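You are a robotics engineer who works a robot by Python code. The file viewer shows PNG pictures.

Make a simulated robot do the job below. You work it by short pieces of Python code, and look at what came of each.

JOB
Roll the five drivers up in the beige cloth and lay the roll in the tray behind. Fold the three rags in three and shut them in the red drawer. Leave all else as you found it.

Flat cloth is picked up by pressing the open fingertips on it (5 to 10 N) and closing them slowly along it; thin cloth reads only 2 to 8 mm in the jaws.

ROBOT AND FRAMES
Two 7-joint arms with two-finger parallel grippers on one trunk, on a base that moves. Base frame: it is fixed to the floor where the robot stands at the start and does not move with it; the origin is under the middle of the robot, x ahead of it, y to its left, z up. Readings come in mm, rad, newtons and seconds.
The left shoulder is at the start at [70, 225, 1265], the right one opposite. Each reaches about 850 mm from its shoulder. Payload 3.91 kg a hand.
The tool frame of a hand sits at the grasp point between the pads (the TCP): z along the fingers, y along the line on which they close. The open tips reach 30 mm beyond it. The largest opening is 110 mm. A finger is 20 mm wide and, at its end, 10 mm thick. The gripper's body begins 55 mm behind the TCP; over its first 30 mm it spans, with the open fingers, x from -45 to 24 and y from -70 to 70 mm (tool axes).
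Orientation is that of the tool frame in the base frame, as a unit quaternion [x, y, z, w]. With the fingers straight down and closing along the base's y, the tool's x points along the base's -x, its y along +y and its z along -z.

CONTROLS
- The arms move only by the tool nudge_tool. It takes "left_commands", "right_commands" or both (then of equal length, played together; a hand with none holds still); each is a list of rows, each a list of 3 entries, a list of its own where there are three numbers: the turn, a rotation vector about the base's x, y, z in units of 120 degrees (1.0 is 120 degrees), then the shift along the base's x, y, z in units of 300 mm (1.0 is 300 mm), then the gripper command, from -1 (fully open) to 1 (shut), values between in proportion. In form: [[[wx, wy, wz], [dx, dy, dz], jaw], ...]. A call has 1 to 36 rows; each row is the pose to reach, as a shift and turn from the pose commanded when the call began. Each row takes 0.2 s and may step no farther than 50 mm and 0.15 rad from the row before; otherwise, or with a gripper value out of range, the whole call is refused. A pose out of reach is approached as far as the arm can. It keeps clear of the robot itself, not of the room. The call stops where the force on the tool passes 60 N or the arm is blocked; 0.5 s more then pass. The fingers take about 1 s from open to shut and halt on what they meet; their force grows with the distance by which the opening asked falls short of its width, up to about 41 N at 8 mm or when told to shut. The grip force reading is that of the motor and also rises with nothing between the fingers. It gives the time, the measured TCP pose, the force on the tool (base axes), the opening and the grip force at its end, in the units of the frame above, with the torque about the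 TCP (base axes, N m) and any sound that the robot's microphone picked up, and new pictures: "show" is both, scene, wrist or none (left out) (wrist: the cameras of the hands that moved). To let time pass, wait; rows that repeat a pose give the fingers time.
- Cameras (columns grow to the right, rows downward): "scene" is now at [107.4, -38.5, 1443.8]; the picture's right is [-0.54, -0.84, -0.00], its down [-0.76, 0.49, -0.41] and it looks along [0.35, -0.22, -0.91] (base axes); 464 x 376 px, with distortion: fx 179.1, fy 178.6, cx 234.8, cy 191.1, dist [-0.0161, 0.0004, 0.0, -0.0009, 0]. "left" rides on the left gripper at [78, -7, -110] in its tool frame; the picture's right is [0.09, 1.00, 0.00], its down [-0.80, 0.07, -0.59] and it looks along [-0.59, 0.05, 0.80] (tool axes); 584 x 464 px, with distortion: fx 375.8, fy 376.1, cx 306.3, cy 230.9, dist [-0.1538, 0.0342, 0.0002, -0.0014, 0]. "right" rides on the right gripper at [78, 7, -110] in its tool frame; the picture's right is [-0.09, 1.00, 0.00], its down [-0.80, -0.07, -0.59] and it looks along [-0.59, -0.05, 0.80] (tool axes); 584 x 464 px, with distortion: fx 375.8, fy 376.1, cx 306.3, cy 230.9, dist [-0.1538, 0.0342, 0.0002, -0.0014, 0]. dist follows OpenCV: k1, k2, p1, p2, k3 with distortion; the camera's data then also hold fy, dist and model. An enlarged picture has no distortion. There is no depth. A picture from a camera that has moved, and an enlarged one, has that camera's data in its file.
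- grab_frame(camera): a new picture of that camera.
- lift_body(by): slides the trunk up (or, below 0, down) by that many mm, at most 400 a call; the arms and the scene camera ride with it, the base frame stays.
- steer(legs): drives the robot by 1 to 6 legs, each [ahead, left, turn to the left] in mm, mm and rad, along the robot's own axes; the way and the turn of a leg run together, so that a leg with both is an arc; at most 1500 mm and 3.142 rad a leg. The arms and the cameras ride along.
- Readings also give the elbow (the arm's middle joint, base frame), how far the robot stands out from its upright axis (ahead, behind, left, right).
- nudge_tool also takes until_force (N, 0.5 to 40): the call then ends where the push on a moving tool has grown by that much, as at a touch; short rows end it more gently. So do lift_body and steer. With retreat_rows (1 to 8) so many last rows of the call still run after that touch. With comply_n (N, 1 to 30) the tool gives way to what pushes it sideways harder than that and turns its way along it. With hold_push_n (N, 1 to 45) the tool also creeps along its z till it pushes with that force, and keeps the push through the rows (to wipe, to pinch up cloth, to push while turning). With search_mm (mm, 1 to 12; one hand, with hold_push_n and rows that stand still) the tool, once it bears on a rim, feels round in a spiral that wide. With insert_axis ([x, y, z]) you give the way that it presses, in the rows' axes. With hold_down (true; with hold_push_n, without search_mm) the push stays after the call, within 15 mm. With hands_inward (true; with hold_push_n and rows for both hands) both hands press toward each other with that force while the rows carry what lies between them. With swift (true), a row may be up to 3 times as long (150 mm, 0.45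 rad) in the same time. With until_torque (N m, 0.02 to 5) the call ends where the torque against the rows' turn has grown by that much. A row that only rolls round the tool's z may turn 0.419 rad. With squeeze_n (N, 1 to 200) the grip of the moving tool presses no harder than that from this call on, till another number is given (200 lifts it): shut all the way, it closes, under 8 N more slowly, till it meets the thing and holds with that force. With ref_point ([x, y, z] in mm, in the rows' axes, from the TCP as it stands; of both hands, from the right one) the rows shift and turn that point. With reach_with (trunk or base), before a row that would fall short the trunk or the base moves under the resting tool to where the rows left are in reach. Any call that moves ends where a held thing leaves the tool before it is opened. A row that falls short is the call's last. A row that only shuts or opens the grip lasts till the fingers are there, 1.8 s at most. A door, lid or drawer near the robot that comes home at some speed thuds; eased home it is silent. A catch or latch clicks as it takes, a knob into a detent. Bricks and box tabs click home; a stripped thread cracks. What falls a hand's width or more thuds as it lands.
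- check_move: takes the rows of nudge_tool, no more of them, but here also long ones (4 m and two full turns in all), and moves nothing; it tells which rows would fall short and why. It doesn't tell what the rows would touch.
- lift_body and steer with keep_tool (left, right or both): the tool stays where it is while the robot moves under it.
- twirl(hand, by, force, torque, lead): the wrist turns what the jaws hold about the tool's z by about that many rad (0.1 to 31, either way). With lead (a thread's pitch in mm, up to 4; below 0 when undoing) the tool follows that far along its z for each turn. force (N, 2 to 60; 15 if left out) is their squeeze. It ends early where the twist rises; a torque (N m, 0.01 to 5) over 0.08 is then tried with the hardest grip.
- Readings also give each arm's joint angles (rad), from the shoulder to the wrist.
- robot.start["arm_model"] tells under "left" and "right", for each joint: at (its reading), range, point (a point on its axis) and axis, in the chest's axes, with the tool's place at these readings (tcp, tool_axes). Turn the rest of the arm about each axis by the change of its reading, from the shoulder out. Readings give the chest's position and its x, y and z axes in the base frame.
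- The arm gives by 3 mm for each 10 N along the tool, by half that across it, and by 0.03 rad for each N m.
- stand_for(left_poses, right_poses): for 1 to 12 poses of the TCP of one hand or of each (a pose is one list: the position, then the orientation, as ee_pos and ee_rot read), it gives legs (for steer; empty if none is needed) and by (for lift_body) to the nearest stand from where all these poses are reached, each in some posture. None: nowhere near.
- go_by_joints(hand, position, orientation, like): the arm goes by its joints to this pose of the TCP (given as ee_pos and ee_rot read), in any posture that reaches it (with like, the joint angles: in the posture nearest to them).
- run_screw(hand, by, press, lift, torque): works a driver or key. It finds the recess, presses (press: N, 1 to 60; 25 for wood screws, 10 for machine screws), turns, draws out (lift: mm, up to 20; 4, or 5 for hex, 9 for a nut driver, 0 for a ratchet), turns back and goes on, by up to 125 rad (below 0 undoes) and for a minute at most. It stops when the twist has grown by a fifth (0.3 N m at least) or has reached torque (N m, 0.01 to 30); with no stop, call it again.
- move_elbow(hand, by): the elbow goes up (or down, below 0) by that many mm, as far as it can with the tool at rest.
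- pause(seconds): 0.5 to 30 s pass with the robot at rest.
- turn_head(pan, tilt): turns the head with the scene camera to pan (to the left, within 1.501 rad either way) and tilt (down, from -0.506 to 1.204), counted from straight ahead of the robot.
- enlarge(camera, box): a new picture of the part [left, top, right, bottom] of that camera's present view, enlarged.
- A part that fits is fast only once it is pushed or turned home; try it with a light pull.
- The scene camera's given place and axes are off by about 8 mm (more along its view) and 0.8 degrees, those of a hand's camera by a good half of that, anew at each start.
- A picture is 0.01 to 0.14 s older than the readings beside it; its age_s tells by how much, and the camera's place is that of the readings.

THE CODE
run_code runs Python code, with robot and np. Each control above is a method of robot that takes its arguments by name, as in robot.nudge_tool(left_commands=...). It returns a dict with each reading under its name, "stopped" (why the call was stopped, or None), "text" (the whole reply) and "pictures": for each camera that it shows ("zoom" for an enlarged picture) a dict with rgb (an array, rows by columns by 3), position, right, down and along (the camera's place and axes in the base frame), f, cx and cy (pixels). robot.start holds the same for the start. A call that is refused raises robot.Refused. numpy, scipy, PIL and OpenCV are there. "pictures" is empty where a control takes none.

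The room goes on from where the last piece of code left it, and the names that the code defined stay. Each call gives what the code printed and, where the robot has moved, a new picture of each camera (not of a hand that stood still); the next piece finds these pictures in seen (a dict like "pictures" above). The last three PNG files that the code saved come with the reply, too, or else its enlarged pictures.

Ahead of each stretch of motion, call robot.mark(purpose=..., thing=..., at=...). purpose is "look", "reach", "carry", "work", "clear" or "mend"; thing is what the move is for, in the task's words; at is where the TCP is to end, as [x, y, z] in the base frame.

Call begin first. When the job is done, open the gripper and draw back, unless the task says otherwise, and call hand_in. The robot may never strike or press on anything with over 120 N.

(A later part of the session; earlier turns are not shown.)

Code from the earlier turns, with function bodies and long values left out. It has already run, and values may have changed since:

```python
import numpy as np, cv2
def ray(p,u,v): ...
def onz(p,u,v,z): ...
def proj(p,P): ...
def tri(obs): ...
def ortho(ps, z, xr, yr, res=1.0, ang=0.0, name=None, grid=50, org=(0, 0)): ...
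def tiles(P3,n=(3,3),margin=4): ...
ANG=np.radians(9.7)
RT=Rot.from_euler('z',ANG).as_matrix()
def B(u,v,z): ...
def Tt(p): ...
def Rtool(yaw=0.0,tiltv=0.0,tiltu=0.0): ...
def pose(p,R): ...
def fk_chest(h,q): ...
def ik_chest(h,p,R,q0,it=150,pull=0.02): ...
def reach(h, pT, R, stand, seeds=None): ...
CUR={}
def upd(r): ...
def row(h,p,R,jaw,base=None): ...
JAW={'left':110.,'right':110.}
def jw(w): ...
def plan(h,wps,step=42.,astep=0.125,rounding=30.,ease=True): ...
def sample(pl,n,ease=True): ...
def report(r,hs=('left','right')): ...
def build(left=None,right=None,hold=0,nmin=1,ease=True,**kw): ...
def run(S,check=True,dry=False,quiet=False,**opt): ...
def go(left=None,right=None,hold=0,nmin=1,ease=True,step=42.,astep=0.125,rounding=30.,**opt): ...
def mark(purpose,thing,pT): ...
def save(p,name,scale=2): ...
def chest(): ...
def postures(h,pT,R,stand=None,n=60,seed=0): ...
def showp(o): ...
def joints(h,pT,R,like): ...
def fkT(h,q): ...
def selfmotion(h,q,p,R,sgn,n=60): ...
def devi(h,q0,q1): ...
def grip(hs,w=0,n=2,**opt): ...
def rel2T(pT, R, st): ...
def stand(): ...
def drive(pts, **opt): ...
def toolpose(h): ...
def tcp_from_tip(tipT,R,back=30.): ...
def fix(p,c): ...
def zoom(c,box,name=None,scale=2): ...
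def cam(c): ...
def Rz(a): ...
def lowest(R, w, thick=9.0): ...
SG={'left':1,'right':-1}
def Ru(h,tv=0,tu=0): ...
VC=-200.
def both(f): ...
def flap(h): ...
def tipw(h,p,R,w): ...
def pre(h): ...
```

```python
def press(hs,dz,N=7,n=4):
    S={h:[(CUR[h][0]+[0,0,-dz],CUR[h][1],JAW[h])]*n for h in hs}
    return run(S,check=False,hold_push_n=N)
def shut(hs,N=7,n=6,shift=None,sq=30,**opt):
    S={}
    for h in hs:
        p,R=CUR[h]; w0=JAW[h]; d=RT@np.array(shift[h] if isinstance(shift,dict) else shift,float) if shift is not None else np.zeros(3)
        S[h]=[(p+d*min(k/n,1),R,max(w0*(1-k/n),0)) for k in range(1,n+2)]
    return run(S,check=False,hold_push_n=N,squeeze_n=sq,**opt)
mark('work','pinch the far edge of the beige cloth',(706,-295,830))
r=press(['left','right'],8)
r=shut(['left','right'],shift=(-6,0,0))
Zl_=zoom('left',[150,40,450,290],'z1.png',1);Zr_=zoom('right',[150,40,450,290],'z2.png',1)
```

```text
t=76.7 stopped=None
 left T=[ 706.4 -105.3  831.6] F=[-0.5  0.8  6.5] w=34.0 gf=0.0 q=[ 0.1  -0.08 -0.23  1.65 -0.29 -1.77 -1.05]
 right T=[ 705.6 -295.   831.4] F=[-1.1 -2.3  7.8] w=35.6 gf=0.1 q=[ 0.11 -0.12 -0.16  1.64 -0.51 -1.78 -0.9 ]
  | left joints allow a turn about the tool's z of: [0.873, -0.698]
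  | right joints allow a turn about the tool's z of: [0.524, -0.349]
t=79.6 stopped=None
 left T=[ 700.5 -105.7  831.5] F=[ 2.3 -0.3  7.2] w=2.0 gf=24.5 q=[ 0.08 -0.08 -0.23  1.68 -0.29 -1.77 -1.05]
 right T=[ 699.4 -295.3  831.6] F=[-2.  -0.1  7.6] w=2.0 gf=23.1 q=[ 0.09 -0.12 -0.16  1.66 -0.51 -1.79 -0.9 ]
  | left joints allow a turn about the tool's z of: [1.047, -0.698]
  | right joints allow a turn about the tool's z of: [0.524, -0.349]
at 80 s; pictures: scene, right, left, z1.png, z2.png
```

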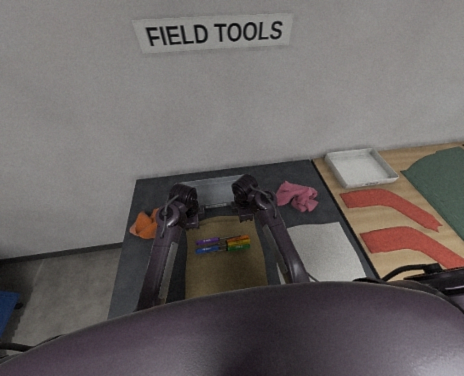

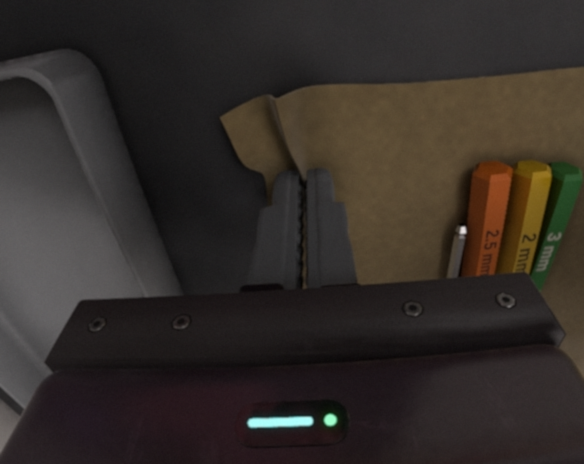

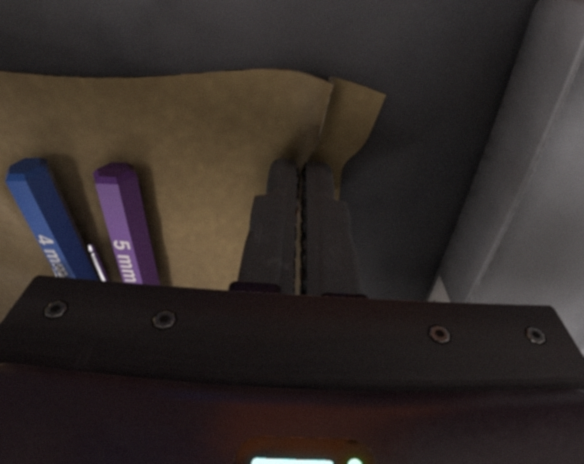

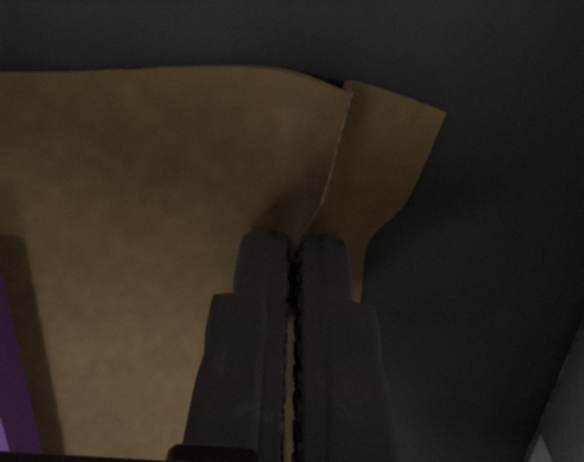

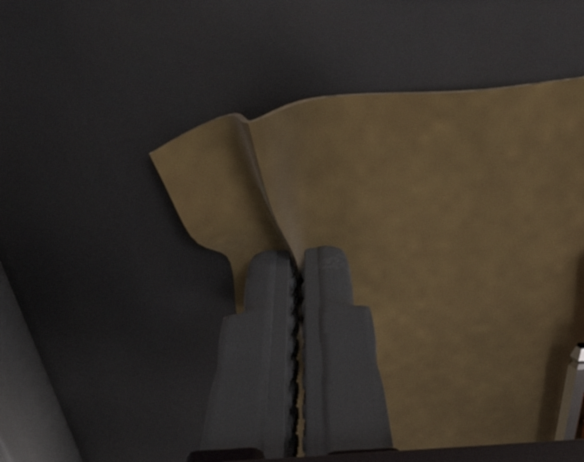

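```python
La=cam('left');Ra=cam('right')
print('blue',Tt(onz(La,45,215,810)),'purple',Tt(onz(La,124,215,810)),'green',Tt(onz(Ra,565,200,810)),'orange',Tt(onz(Ra,490,200,810)),'shaft',Tt(onz(Ra,459,240,810)))
def arc(h):
    v=VC+SG[h]*95
    W=[((696,v,826),5,0),((672,v,852),14,0),((635,v,860),24,0),((600,v,846),33,0)]
    return [tipw(h,p,Ru(h,t),w) for p,t,w in W]
mark('work','fold the flap of the beige cloth over the drivers',(575,-295,858))
r=go(**both(arc),step=22,astep=0.08,rounding=12)
Zc=zoom('scene',[175,205,285,290],'z1.png')
```

```text
blue [ 585.8 -127.1  810. ] purple [ 624.6 -124.4  810. ] green [ 587.7 -287.3  810. ] orange [ 623.2 -289.9  810. ] shaft [ 633.7 -269.7  810. ]
t=82.2 stopped=None
 left T=[ 582.9 -104.6  868.5] F=[ 0.3 -0.1 -0.5] w=2.0 gf=24.5 q=[ 0.45  0.88 -1.39  2.28 -0.13 -1.4   0.02]
 right T=[ 583.3 -294.8  868.1] F=[-0.9  0.7 -0.7] w=2.0 gf=23.5 q=[ 0.45  0.87 -1.34  2.28 -0.33 -1.4   0.17]
  | left joints allow a turn about the tool's z of: [4.189, -4.363]
  | right joints allow a turn about the tool's z of: [4.363, -4.189]
at 82 s; pictures: scene, right, left, z1.png
```

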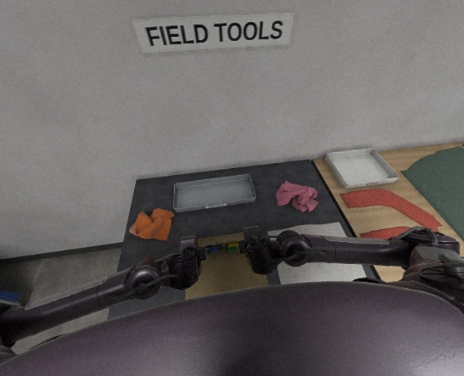

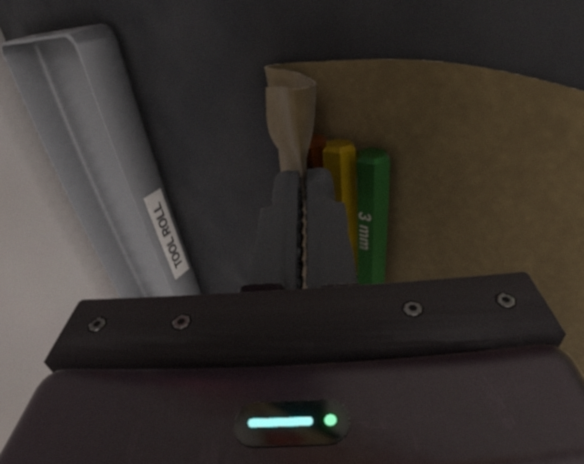

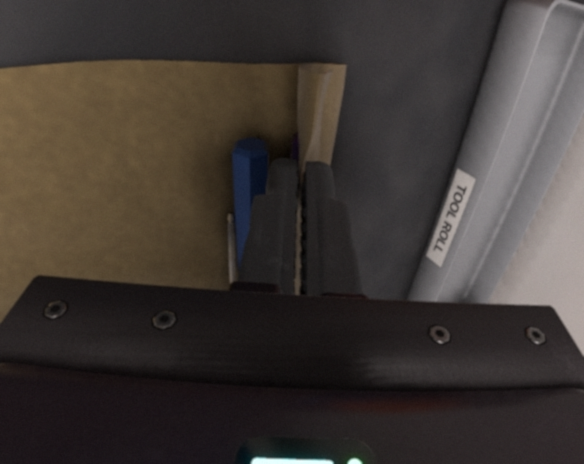

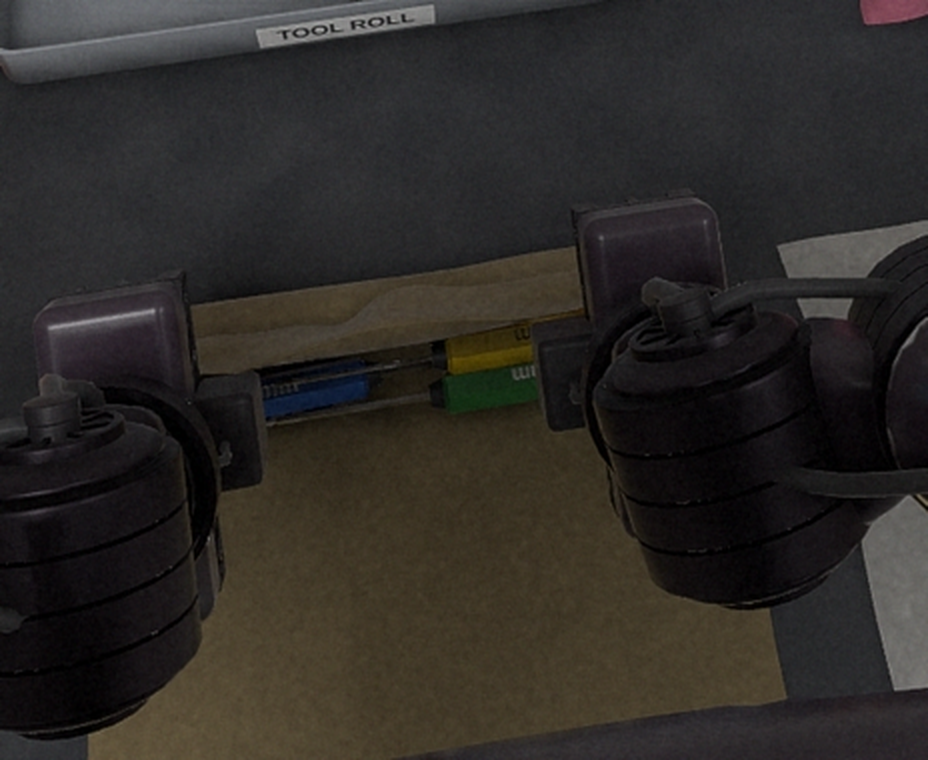

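```python
La=cam('left');Ra=cam('right')
print('blue',Tt(onz(La,250,180,810)),'green',Tt(onz(Ra,373,190,810)),'yellow',Tt(onz(Ra,341,160,820)))
def arc(h):
    v=VC+SG[h]*95
    W=[((580,v,838),38,0),((562,v,828),42,0)]
    return [tipw(h,p,Ru(h,t),w) for p,t,w in W]
r=go(**both(arc),step=12,astep=0.06,rounding=8)
Zc=zoom('scene',[175,205,285,290],'z1.png')
```

```text
blue [ 592.1 -120.3  810. ] green [ 583.5 -282.5  810. ] yellow [ 594.7 -300.8  820. ]
t=84.0 stopped=None
 left T=[ 540.6 -104.3  846.6] F=[ 0.7  0.4 -0.8] w=2.0 gf=24.4 q=[ 1.25  0.55 -2.4   2.27 -0.06 -1.53  0.74]
 right T=[ 541.9 -294.3  847.4] F=[-0.7  1.5 -0.4] w=2.0 gf=22.7 q=[ 1.21  0.57 -2.33  2.26 -0.24 -1.53  0.86]
  | left joints allow a turn about the tool's z of: [4.538, -2.618]
  | right joints allow a turn about the tool's z of: [2.618, -4.538]
at 84 s; pictures: scene, right, left, z1.png
```

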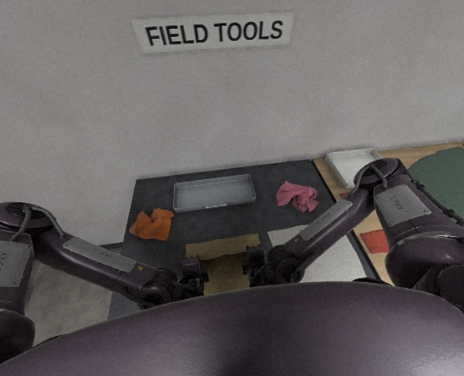

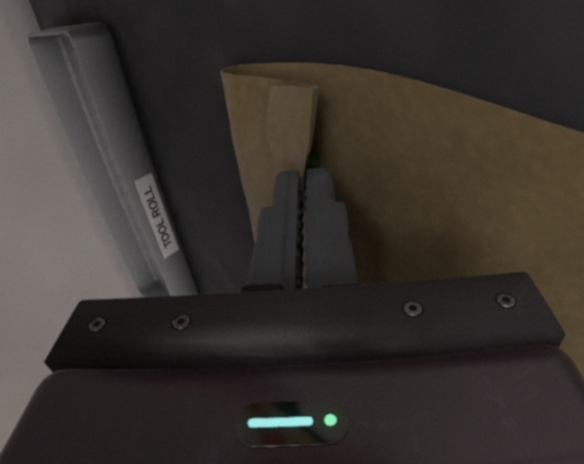

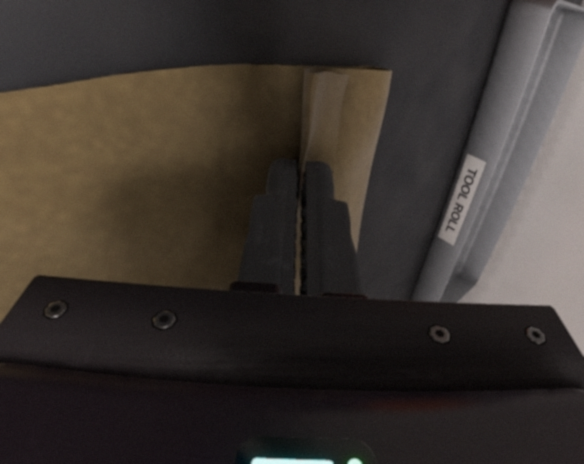

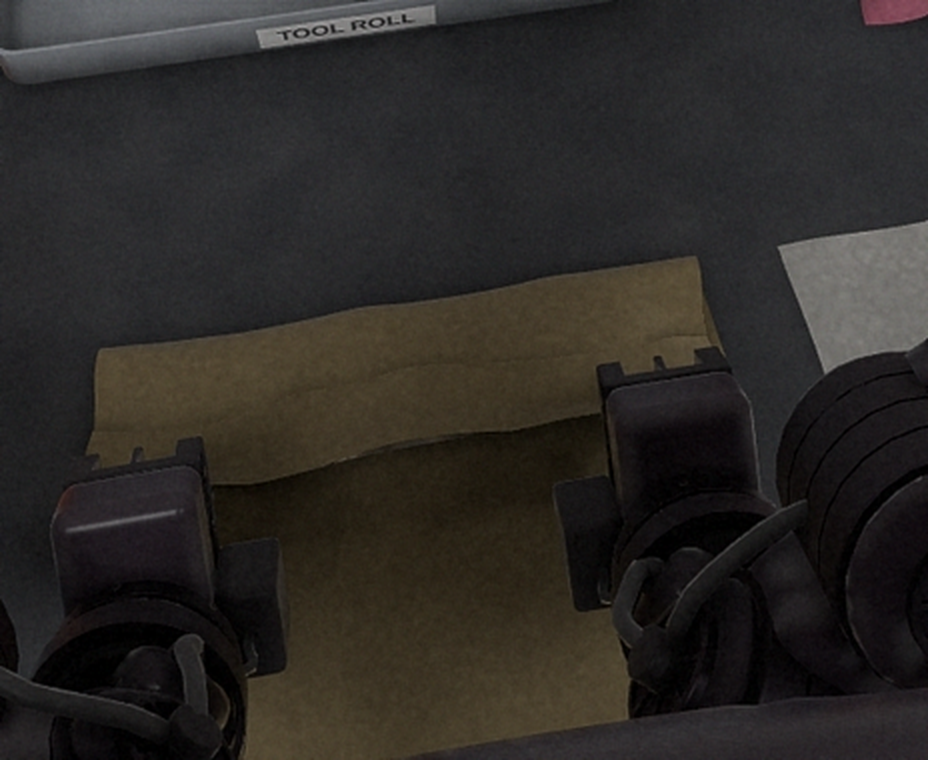

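```python
La=cam('left');Ra=cam('right')
ortho([Zc],815,(480,700),(-360,-40),0.35,ang=ANG,name='top.png',grid=20);
print('green',Tt(onz(Ra,314,160,810)),'right fold',Tt(onz(Ra,223,72,808)),'left fold',Tt(onz(La,391,71,808)))
Zl_=zoom('left',[200,20,450,220],'z1.png',1);Zr_=zoom('right',[180,20,430,220],'z2.png',1)
```

```text
green [ 569.2 -302.6  810. ] right fold [ 627.3 -336.3  808. ] left fold [635.2 -69.2 808. ]
at 84 s; pictures: top.png, z1.png, z2.png
```

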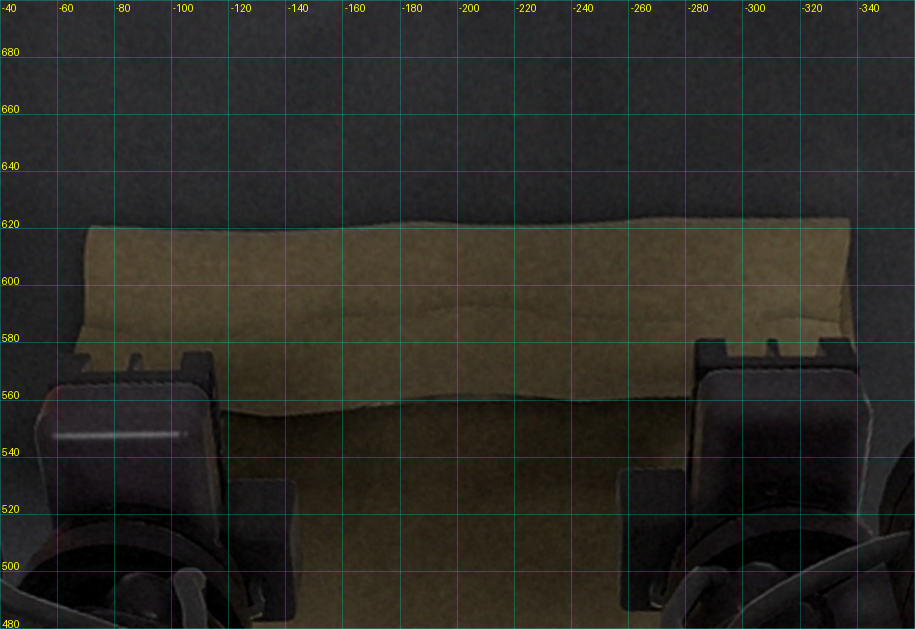

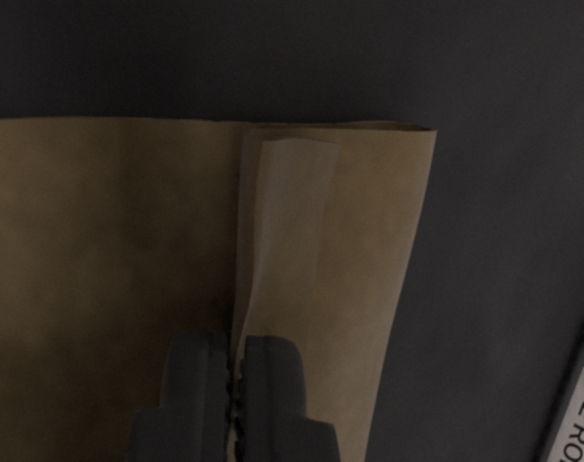

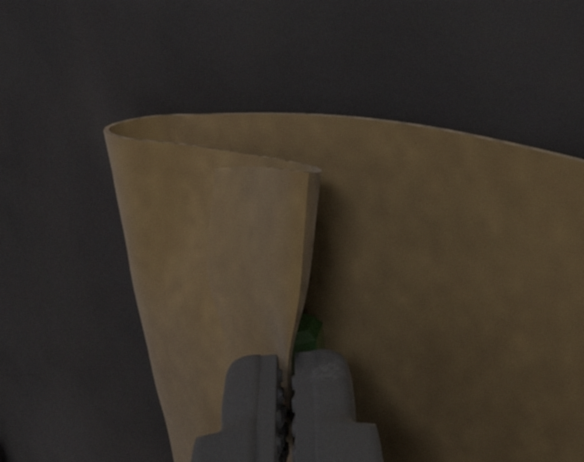

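```python
def arc(h):
    v=VC+SG[h]*95
    return [tipw(h,(556,v,817),Ru(h,42),0)]
r=go(**both(arc),step=8,quiet=True)
def out(h):
    v=VC+SG[h]*95
    return [tipw(h,(552,v,819),Ru(h,42),14),tipw(h,(538,v,832),Ru(h,40),18),tipw(h,(540,v,868),Ru(h,25),30)]
mark('clear','the flap of the beige cloth',(527,-295,895))
r=grip(['left','right'],14,1,quiet=True)
r=go(**both(out),step=20,rounding=8)
Zc=zoom('scene',[175,205,285,290],'z1.png')
```

```text
t=89.7 stopped=None
 left T=[ 526.9 -104.8  892.4] F=[-0.4  0.8 -0.7] w=31.2 gf=0.1 q=[ 0.01  0.81 -1.    2.43 -0.24 -1.54 -0.13]
 right T=[ 527.2 -294.7  892.3] F=[-0.7 -0.5 -2.4] w=31.2 gf=0.0 q=[ 0.02  0.83 -1.03  2.43 -0.19 -1.52 -0.17]
  | left joints allow a turn about the tool's z of: [3.316, -0.349]
  | right joints allow a turn about the tool's z of: [0.0, -3.316]
at 90 s; pictures: scene, right, left, z1.png
```

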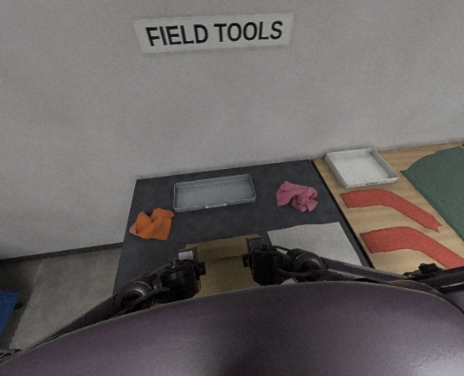

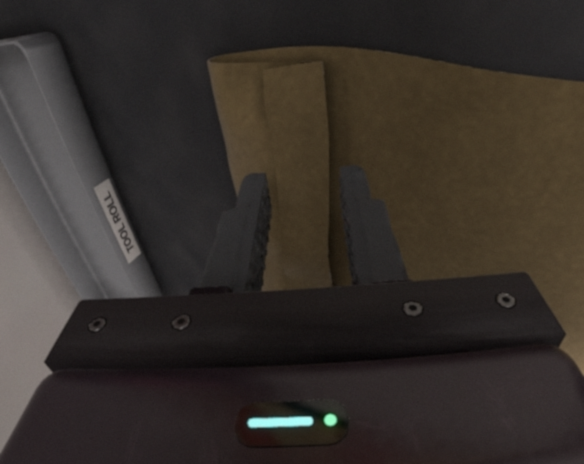

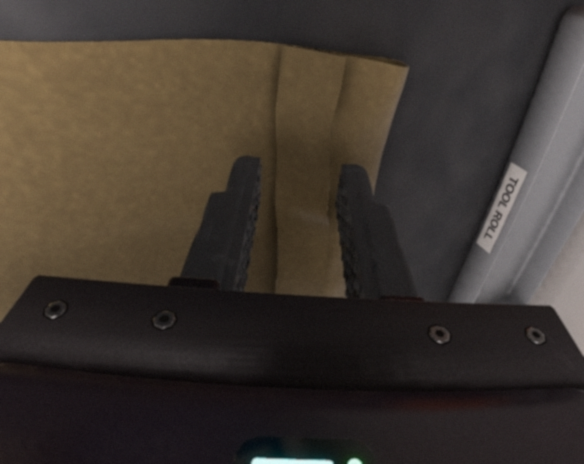

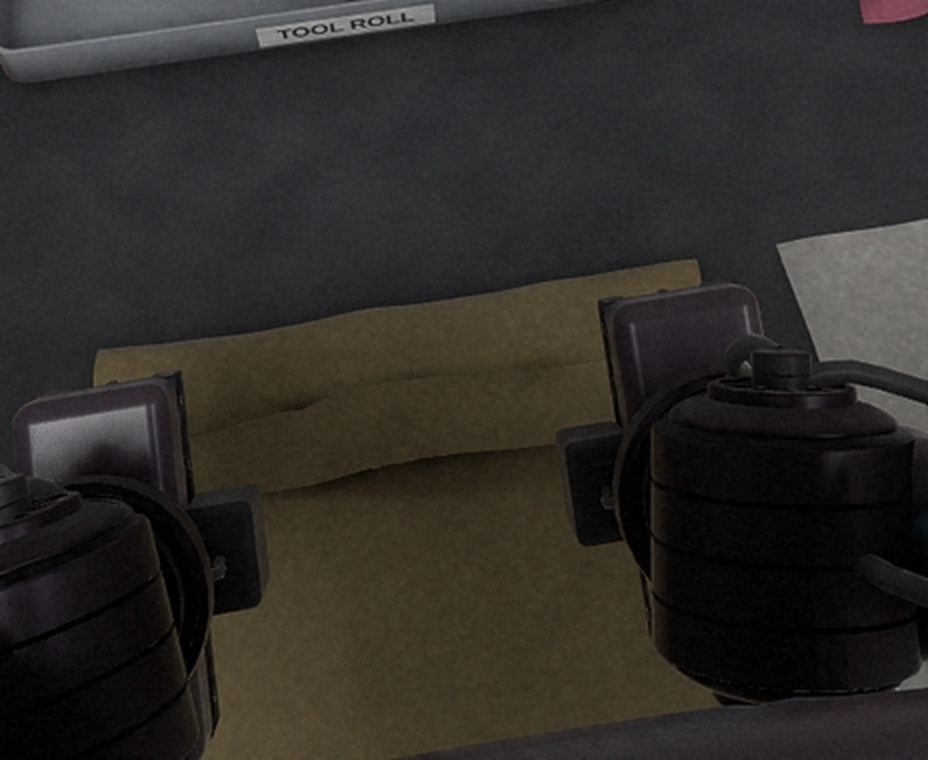

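```python
mark('reach','the near edge of the beige cloth',(362,-295,892))
r=drive([(85,-200,0)])
La=cam('left');Ra=cam('right')
Zc=zoom('scene',[165,165,295,290])
ortho([Zc],801,(280,800),(-420,20),0.5,ang=ANG,name='top.png',grid=20);
ortho([La],801,(280,480),(-200,-20),0.3,ang=ANG,name='top2.png',grid=20);
ortho([Ra],801,(280,480),(-380,-200),0.3,ang=ANG,name='top3.png',grid=20);
```

```text
t=93.2 stopped=None
 left T=[ 365.9 -106.1  892. ] F=[ 1.1 -0.3 -0.1] w=31.2 gf=0.0 q=[-0.05  0.78 -0.91  2.43 -0.39 -1.54 -0.06]
 right T=[ 367.6 -296.5  891.8] F=[-1.7  0.2 -1.2] w=31.2 gf=0.3 q=[-0.04  0.79 -0.93  2.43 -0.36 -1.53 -0.07]
stand [  83.2 -205.3    0.7] chest [119.6, -186.7, 1265.5] [320.0, 260.0, 500.0, 500.0]
at 93 s; pictures: scene, right, left, top.png, top2.png, top3.png
```

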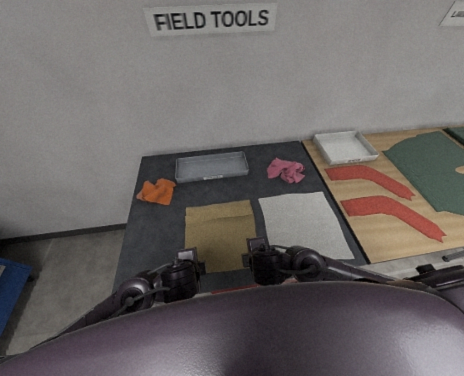

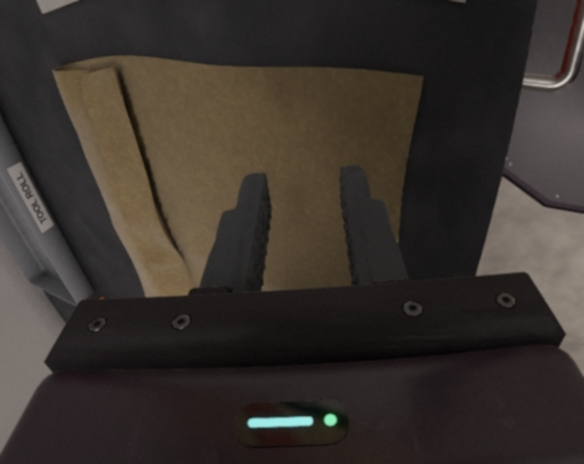

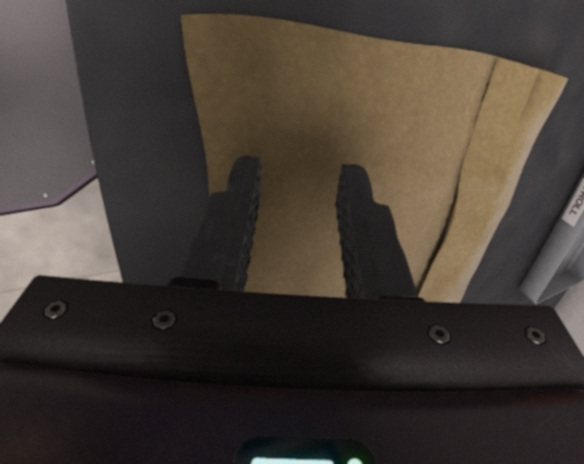

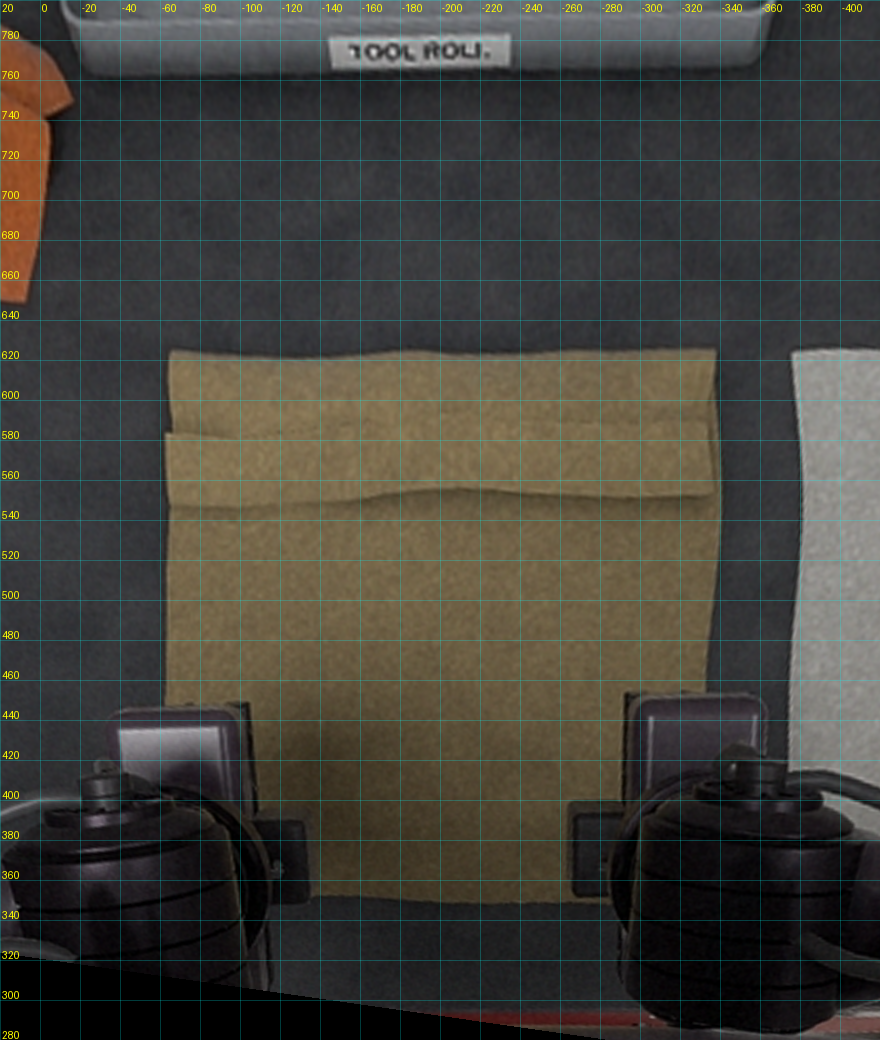

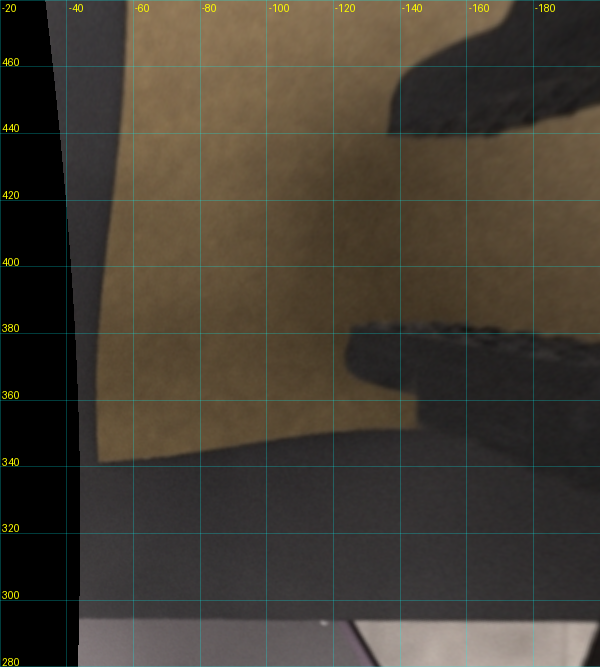

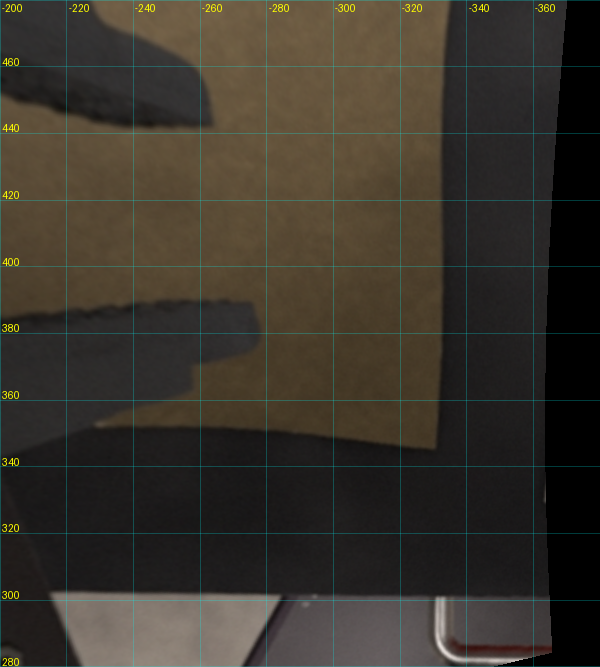

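```python
VC=-190.
def wrap(h,pre=True):
    v=VC+SG[h]*95
    W=([((365,v,830),5,24),((363.5,v,810),0,24)] if pre else [])+[((385,v,850),14,0),((440,v,900),26,0),((520,v,935),30,0),((600,v,932),30,0),((670,v,890),22,0),((712,v,835),10,0),((718,v,810),5,0)]
    return [tipw(h,p,Ru(h,t),w) for p,t,w in W]
go(**both(wrap),dry=True);
```

```text
CHECK n=17: every row is in reach
at 93 s; pictures: scene
```

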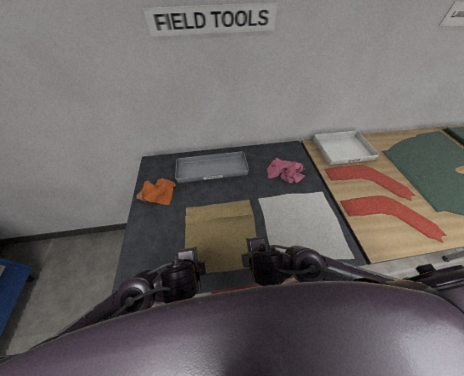

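```python
mark('reach','the near edge of the beige cloth',(363,-285,832))
r=go(**both(lambda h: wrap(h)[:2]),step=25,rounding=10)
La=cam('left');Ra=cam('right')
Zl_=zoom('left',[150,40,450,290],'z1.png',1);Zr_=zoom('right',[150,40,450,290],'z2.png',1)
```

```text
t=94.7 stopped=None
 left T=[362.6 -95.4 839.7] F=[0.1 2.  0.6] w=24.0 gf=0.0 q=[-0.46  0.14 -0.38  2.21 -0.25 -1.74 -0.93]
 right T=[ 363.6 -285.6  840. ] F=[-0.1 -0.3 -1. ] w=24.0 gf=0.1 q=[-0.4   0.15 -0.46  2.18 -0.23 -1.76 -0.85]
  | left joints allow a turn about the tool's z of: [2.094, -0.524]
  | right joints allow a turn about the tool's z of: [0.349, -2.269]
at 95 s; pictures: scene, right, left, z1.png, z2.png
```

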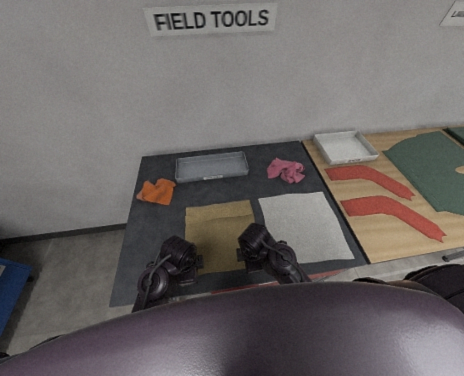

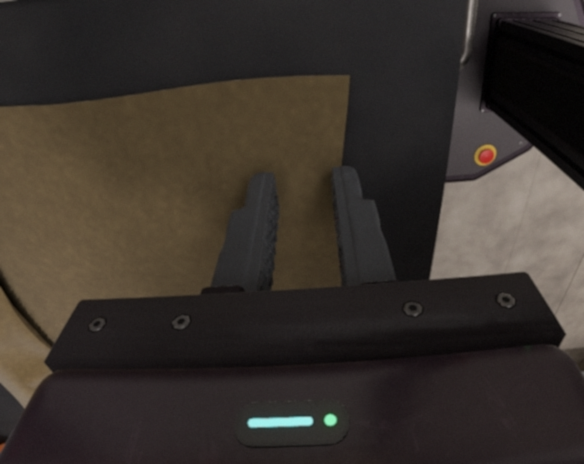

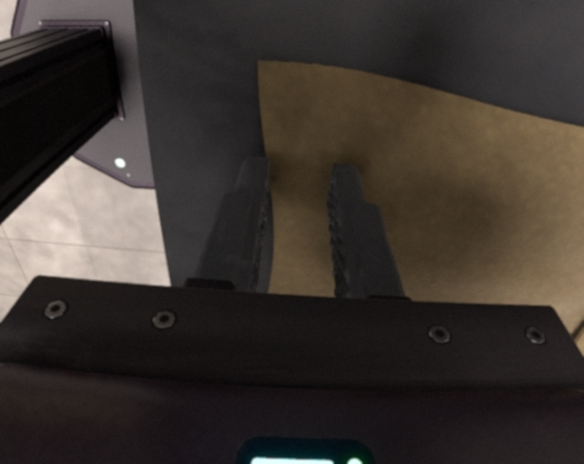

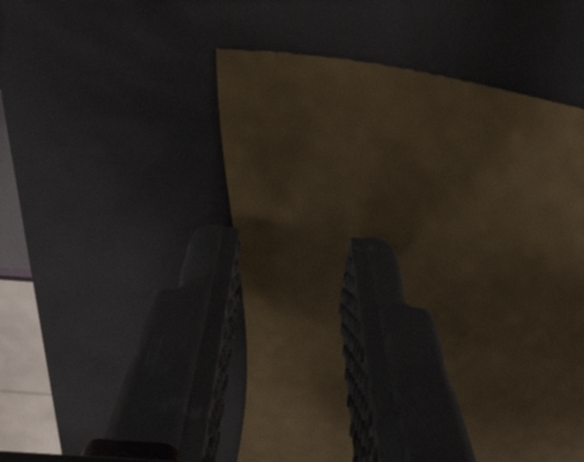

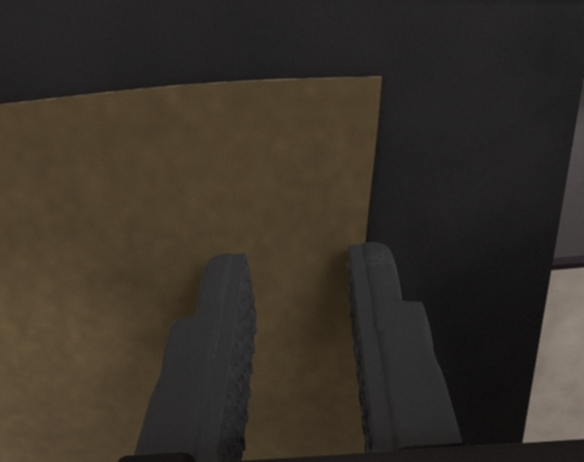

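```python
def pinch(hs,dz,shift=None,pre=None,N=7,n=5,sq=30):
    S={}
    for h in hs:
        p,R=CUR[h]; w0=JAW[h]
        g=lambda s: RT@np.array(s[h] if isinstance(s,dict) else s,float) if s is not None else np.zeros(3)
        p=p+g(pre)+[0,0,-(dz[h] if isinstance(dz,dict) else dz)]; d=g(shift)
        S[h]=[(p,R,w0)]*3+[(p+d*min(k/n,1),R,max(w0*(1-k/n),0)) for k in range(1,n+2)]
    return run(S,check=False,hold_push_n=N,squeeze_n=sq)
mark('work','pinch the near edge of the beige cloth',(368,-285,831))
r=pinch(['left','right'],9,shift=(8,0,0),pre={'left':(3,0,0),'right':(0,0,0)})
Zl_=zoom('left',[150,40,450,290],'z1.png',1);Zr_=zoom('right',[150,40,450,290],'z2.png',1)
```

```text
t=97.4 stopped=None
 left T=[374.  -95.6 831.6] F=[-1.4  0.   8.7] w=0.0 gf=6.4 q=[-0.42  0.12 -0.36  2.16 -0.26 -1.73 -0.95]
 right T=[ 370.8 -284.4  831.6] F=[-1.  -2.1  7.7] w=0.0 gf=8.9 q=[-0.38  0.15 -0.46  2.14 -0.23 -1.74 -0.85]
  | left joints allow a turn about the tool's z of: [2.094, -0.524]
  | right joints allow a turn about the tool's z of: [0.349, -2.269]
at 97 s; pictures: scene, right, left, z1.png, z2.png
```

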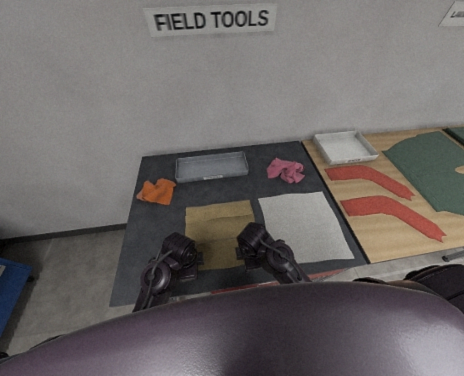

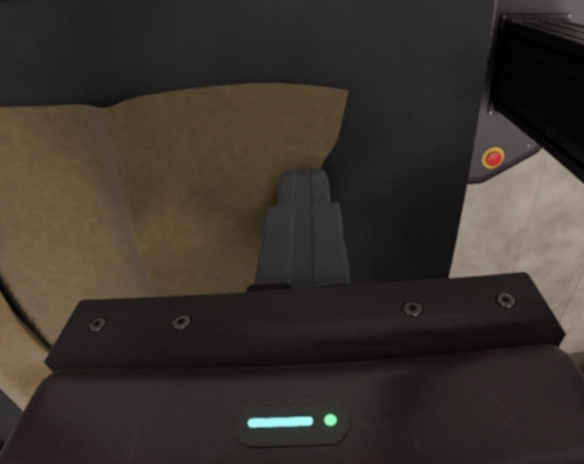

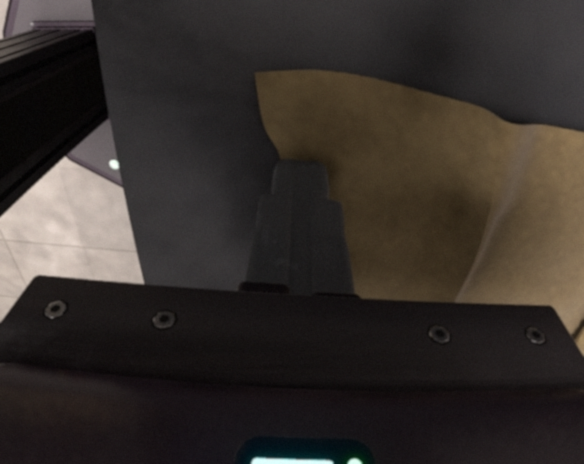

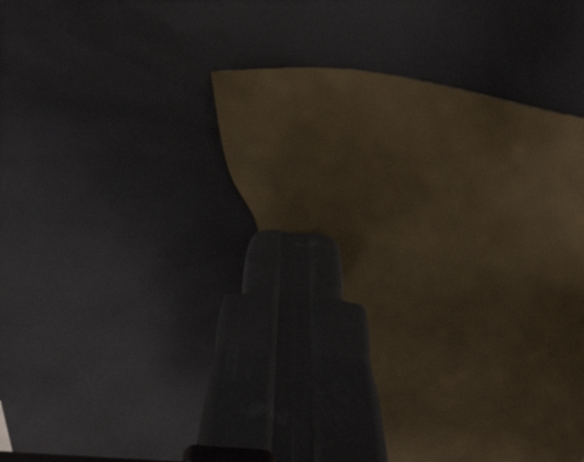

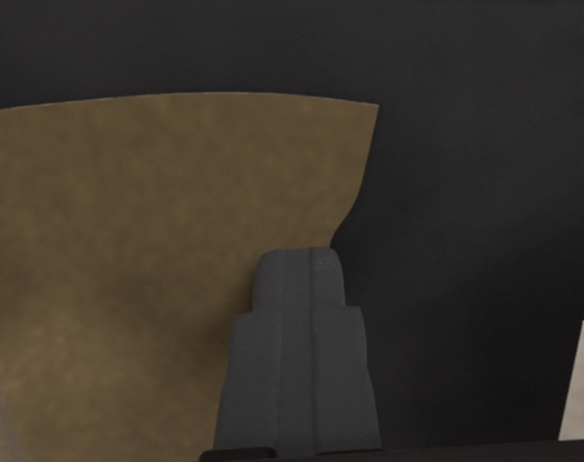

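```python
mark('mend','pinch the near edge of the beige cloth again',(385,-285,831))
r=go(**both(lambda h:[tipw(h,(Tt(CUR[h][0])[0],VC+SG[h]*95,808),Ru(h,0),0),tipw(h,(383,VC+SG[h]*95,810),Ru(h,0),38)]),step=8,rounding=0,ease=False,hold=1)
La=cam('left');Ra=cam('right')
ortho([La],801,(300,480),(-200,-20),0.3,ang=ANG,name='top2.png',grid=20);
ortho([Ra],801,(300,480),(-380,-200),0.3,ang=ANG,name='top3.png',grid=20);
```

```text
t=98.6 stopped=None
 left T=[382.9 -94.5 837.1] F=[-0.3  1.3 -0.5] w=38.0 gf=0.1 q=[-0.39  0.11 -0.36  2.15 -0.26 -1.76 -0.96]
 right T=[ 383.  -285.5  837.2] F=[-1.2 -1.4 -1. ] w=38.0 gf=0.0 q=[-0.35  0.12 -0.43  2.13 -0.24 -1.77 -0.89]
  | left joints allow a turn about the tool's z of: [1.92, -0.524]
  | right joints allow a turn about the tool's z of: [0.349, -1.92]
at 99 s; pictures: scene, right, left, top2.png, top3.png
```

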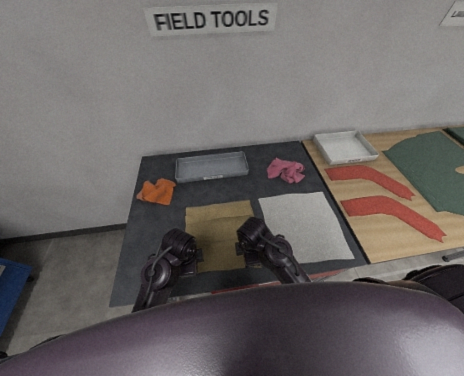

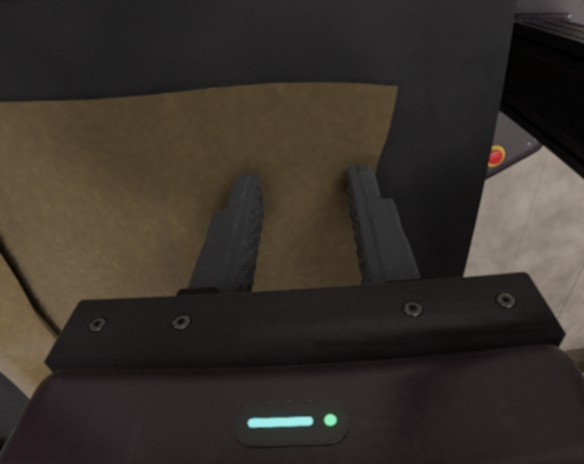

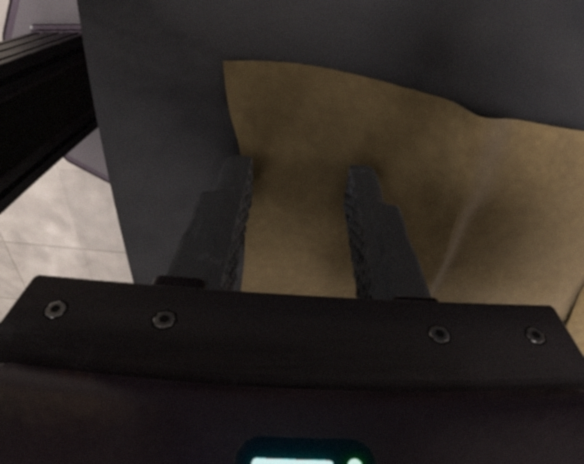

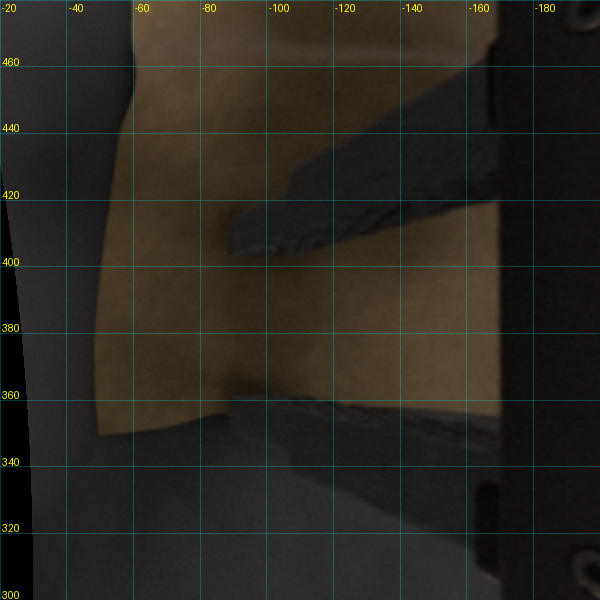

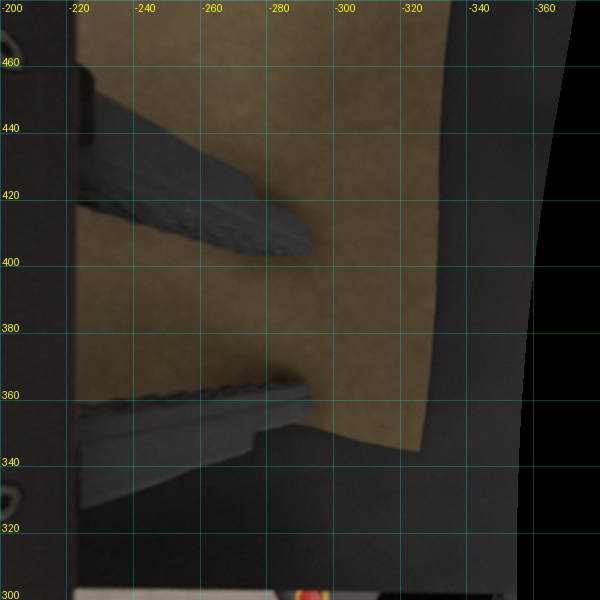

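```python
r=pinch(['left','right'],6,pre={'left':(1,0,0),'right':(-1,0,0)},n=6)
Zl_=zoom('left',[150,40,450,290],'z1.png',1);Zr_=zoom('right',[150,40,450,290],'z2.png',1)
```

```text
t=103.2 stopped=None
 left T=[384.8 -94.7 831.5] F=[ 1.  -1.2  6.4] w=8.0 gf=23.8 q=[-0.39  0.11 -0.35  2.14 -0.26 -1.74 -0.96]
 right T=[ 382.6 -284.7  831.6] F=[-0.5  1.5  5.3] w=2.4 gf=25.0 q=[-0.35  0.12 -0.44  2.12 -0.24 -1.75 -0.88]
  | left joints allow a turn about the tool's z of: [1.92, -0.524]
  | right joints allow a turn about the tool's z of: [0.349, -2.094]
at 103 s; pictures: scene, right, left, z1.png, z2.png
```

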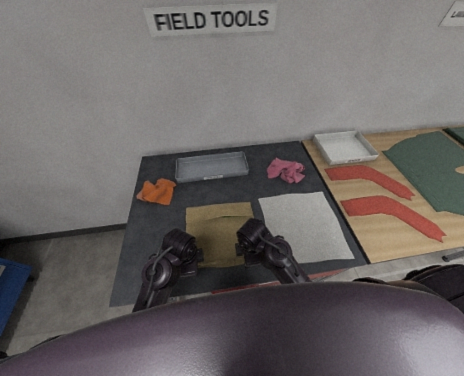

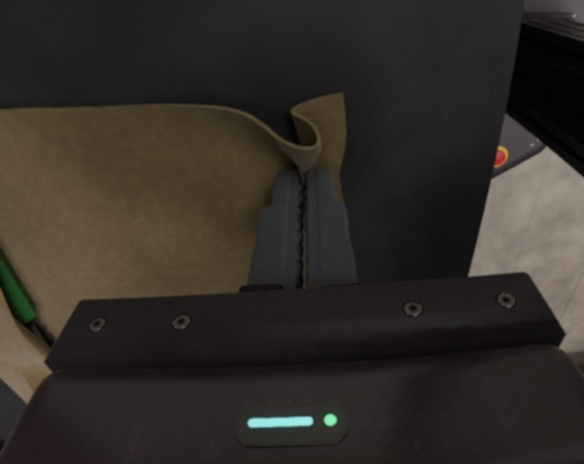

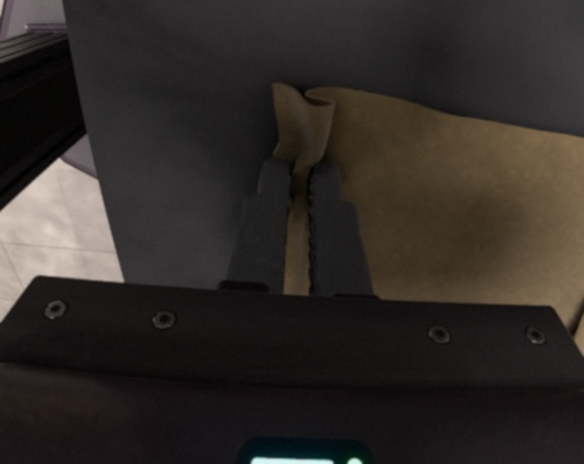

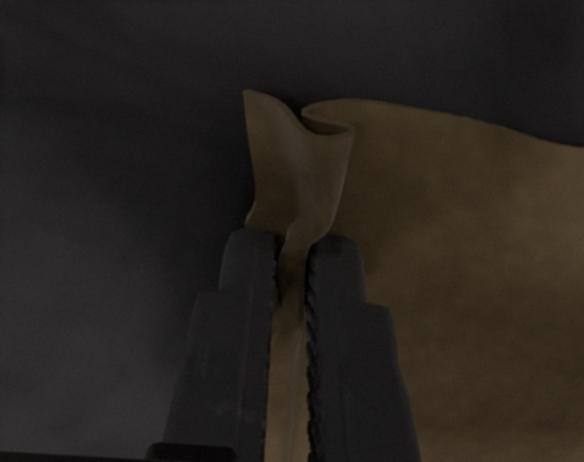

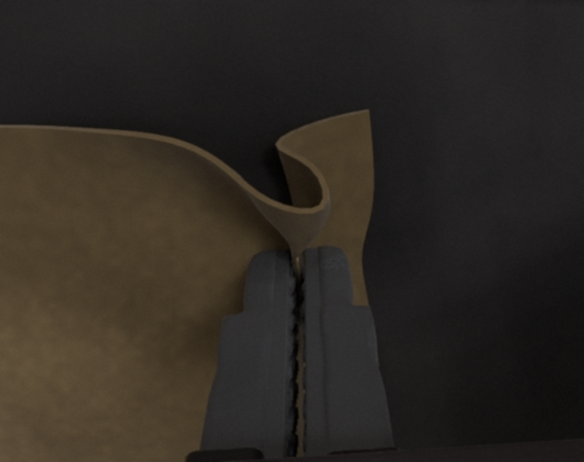

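```python
Zc=zoom('scene',[178,192,268,252],'z1.png')
ortho([Zc],801,(440,680),(-360,-40),0.35,ang=ANG,name='top.png',grid=20);
Zr_=zoom('right',[0,200,150,400],'z2.png',1)
```

```text
at 103 s; pictures: z1.png, top.png, z2.png
```

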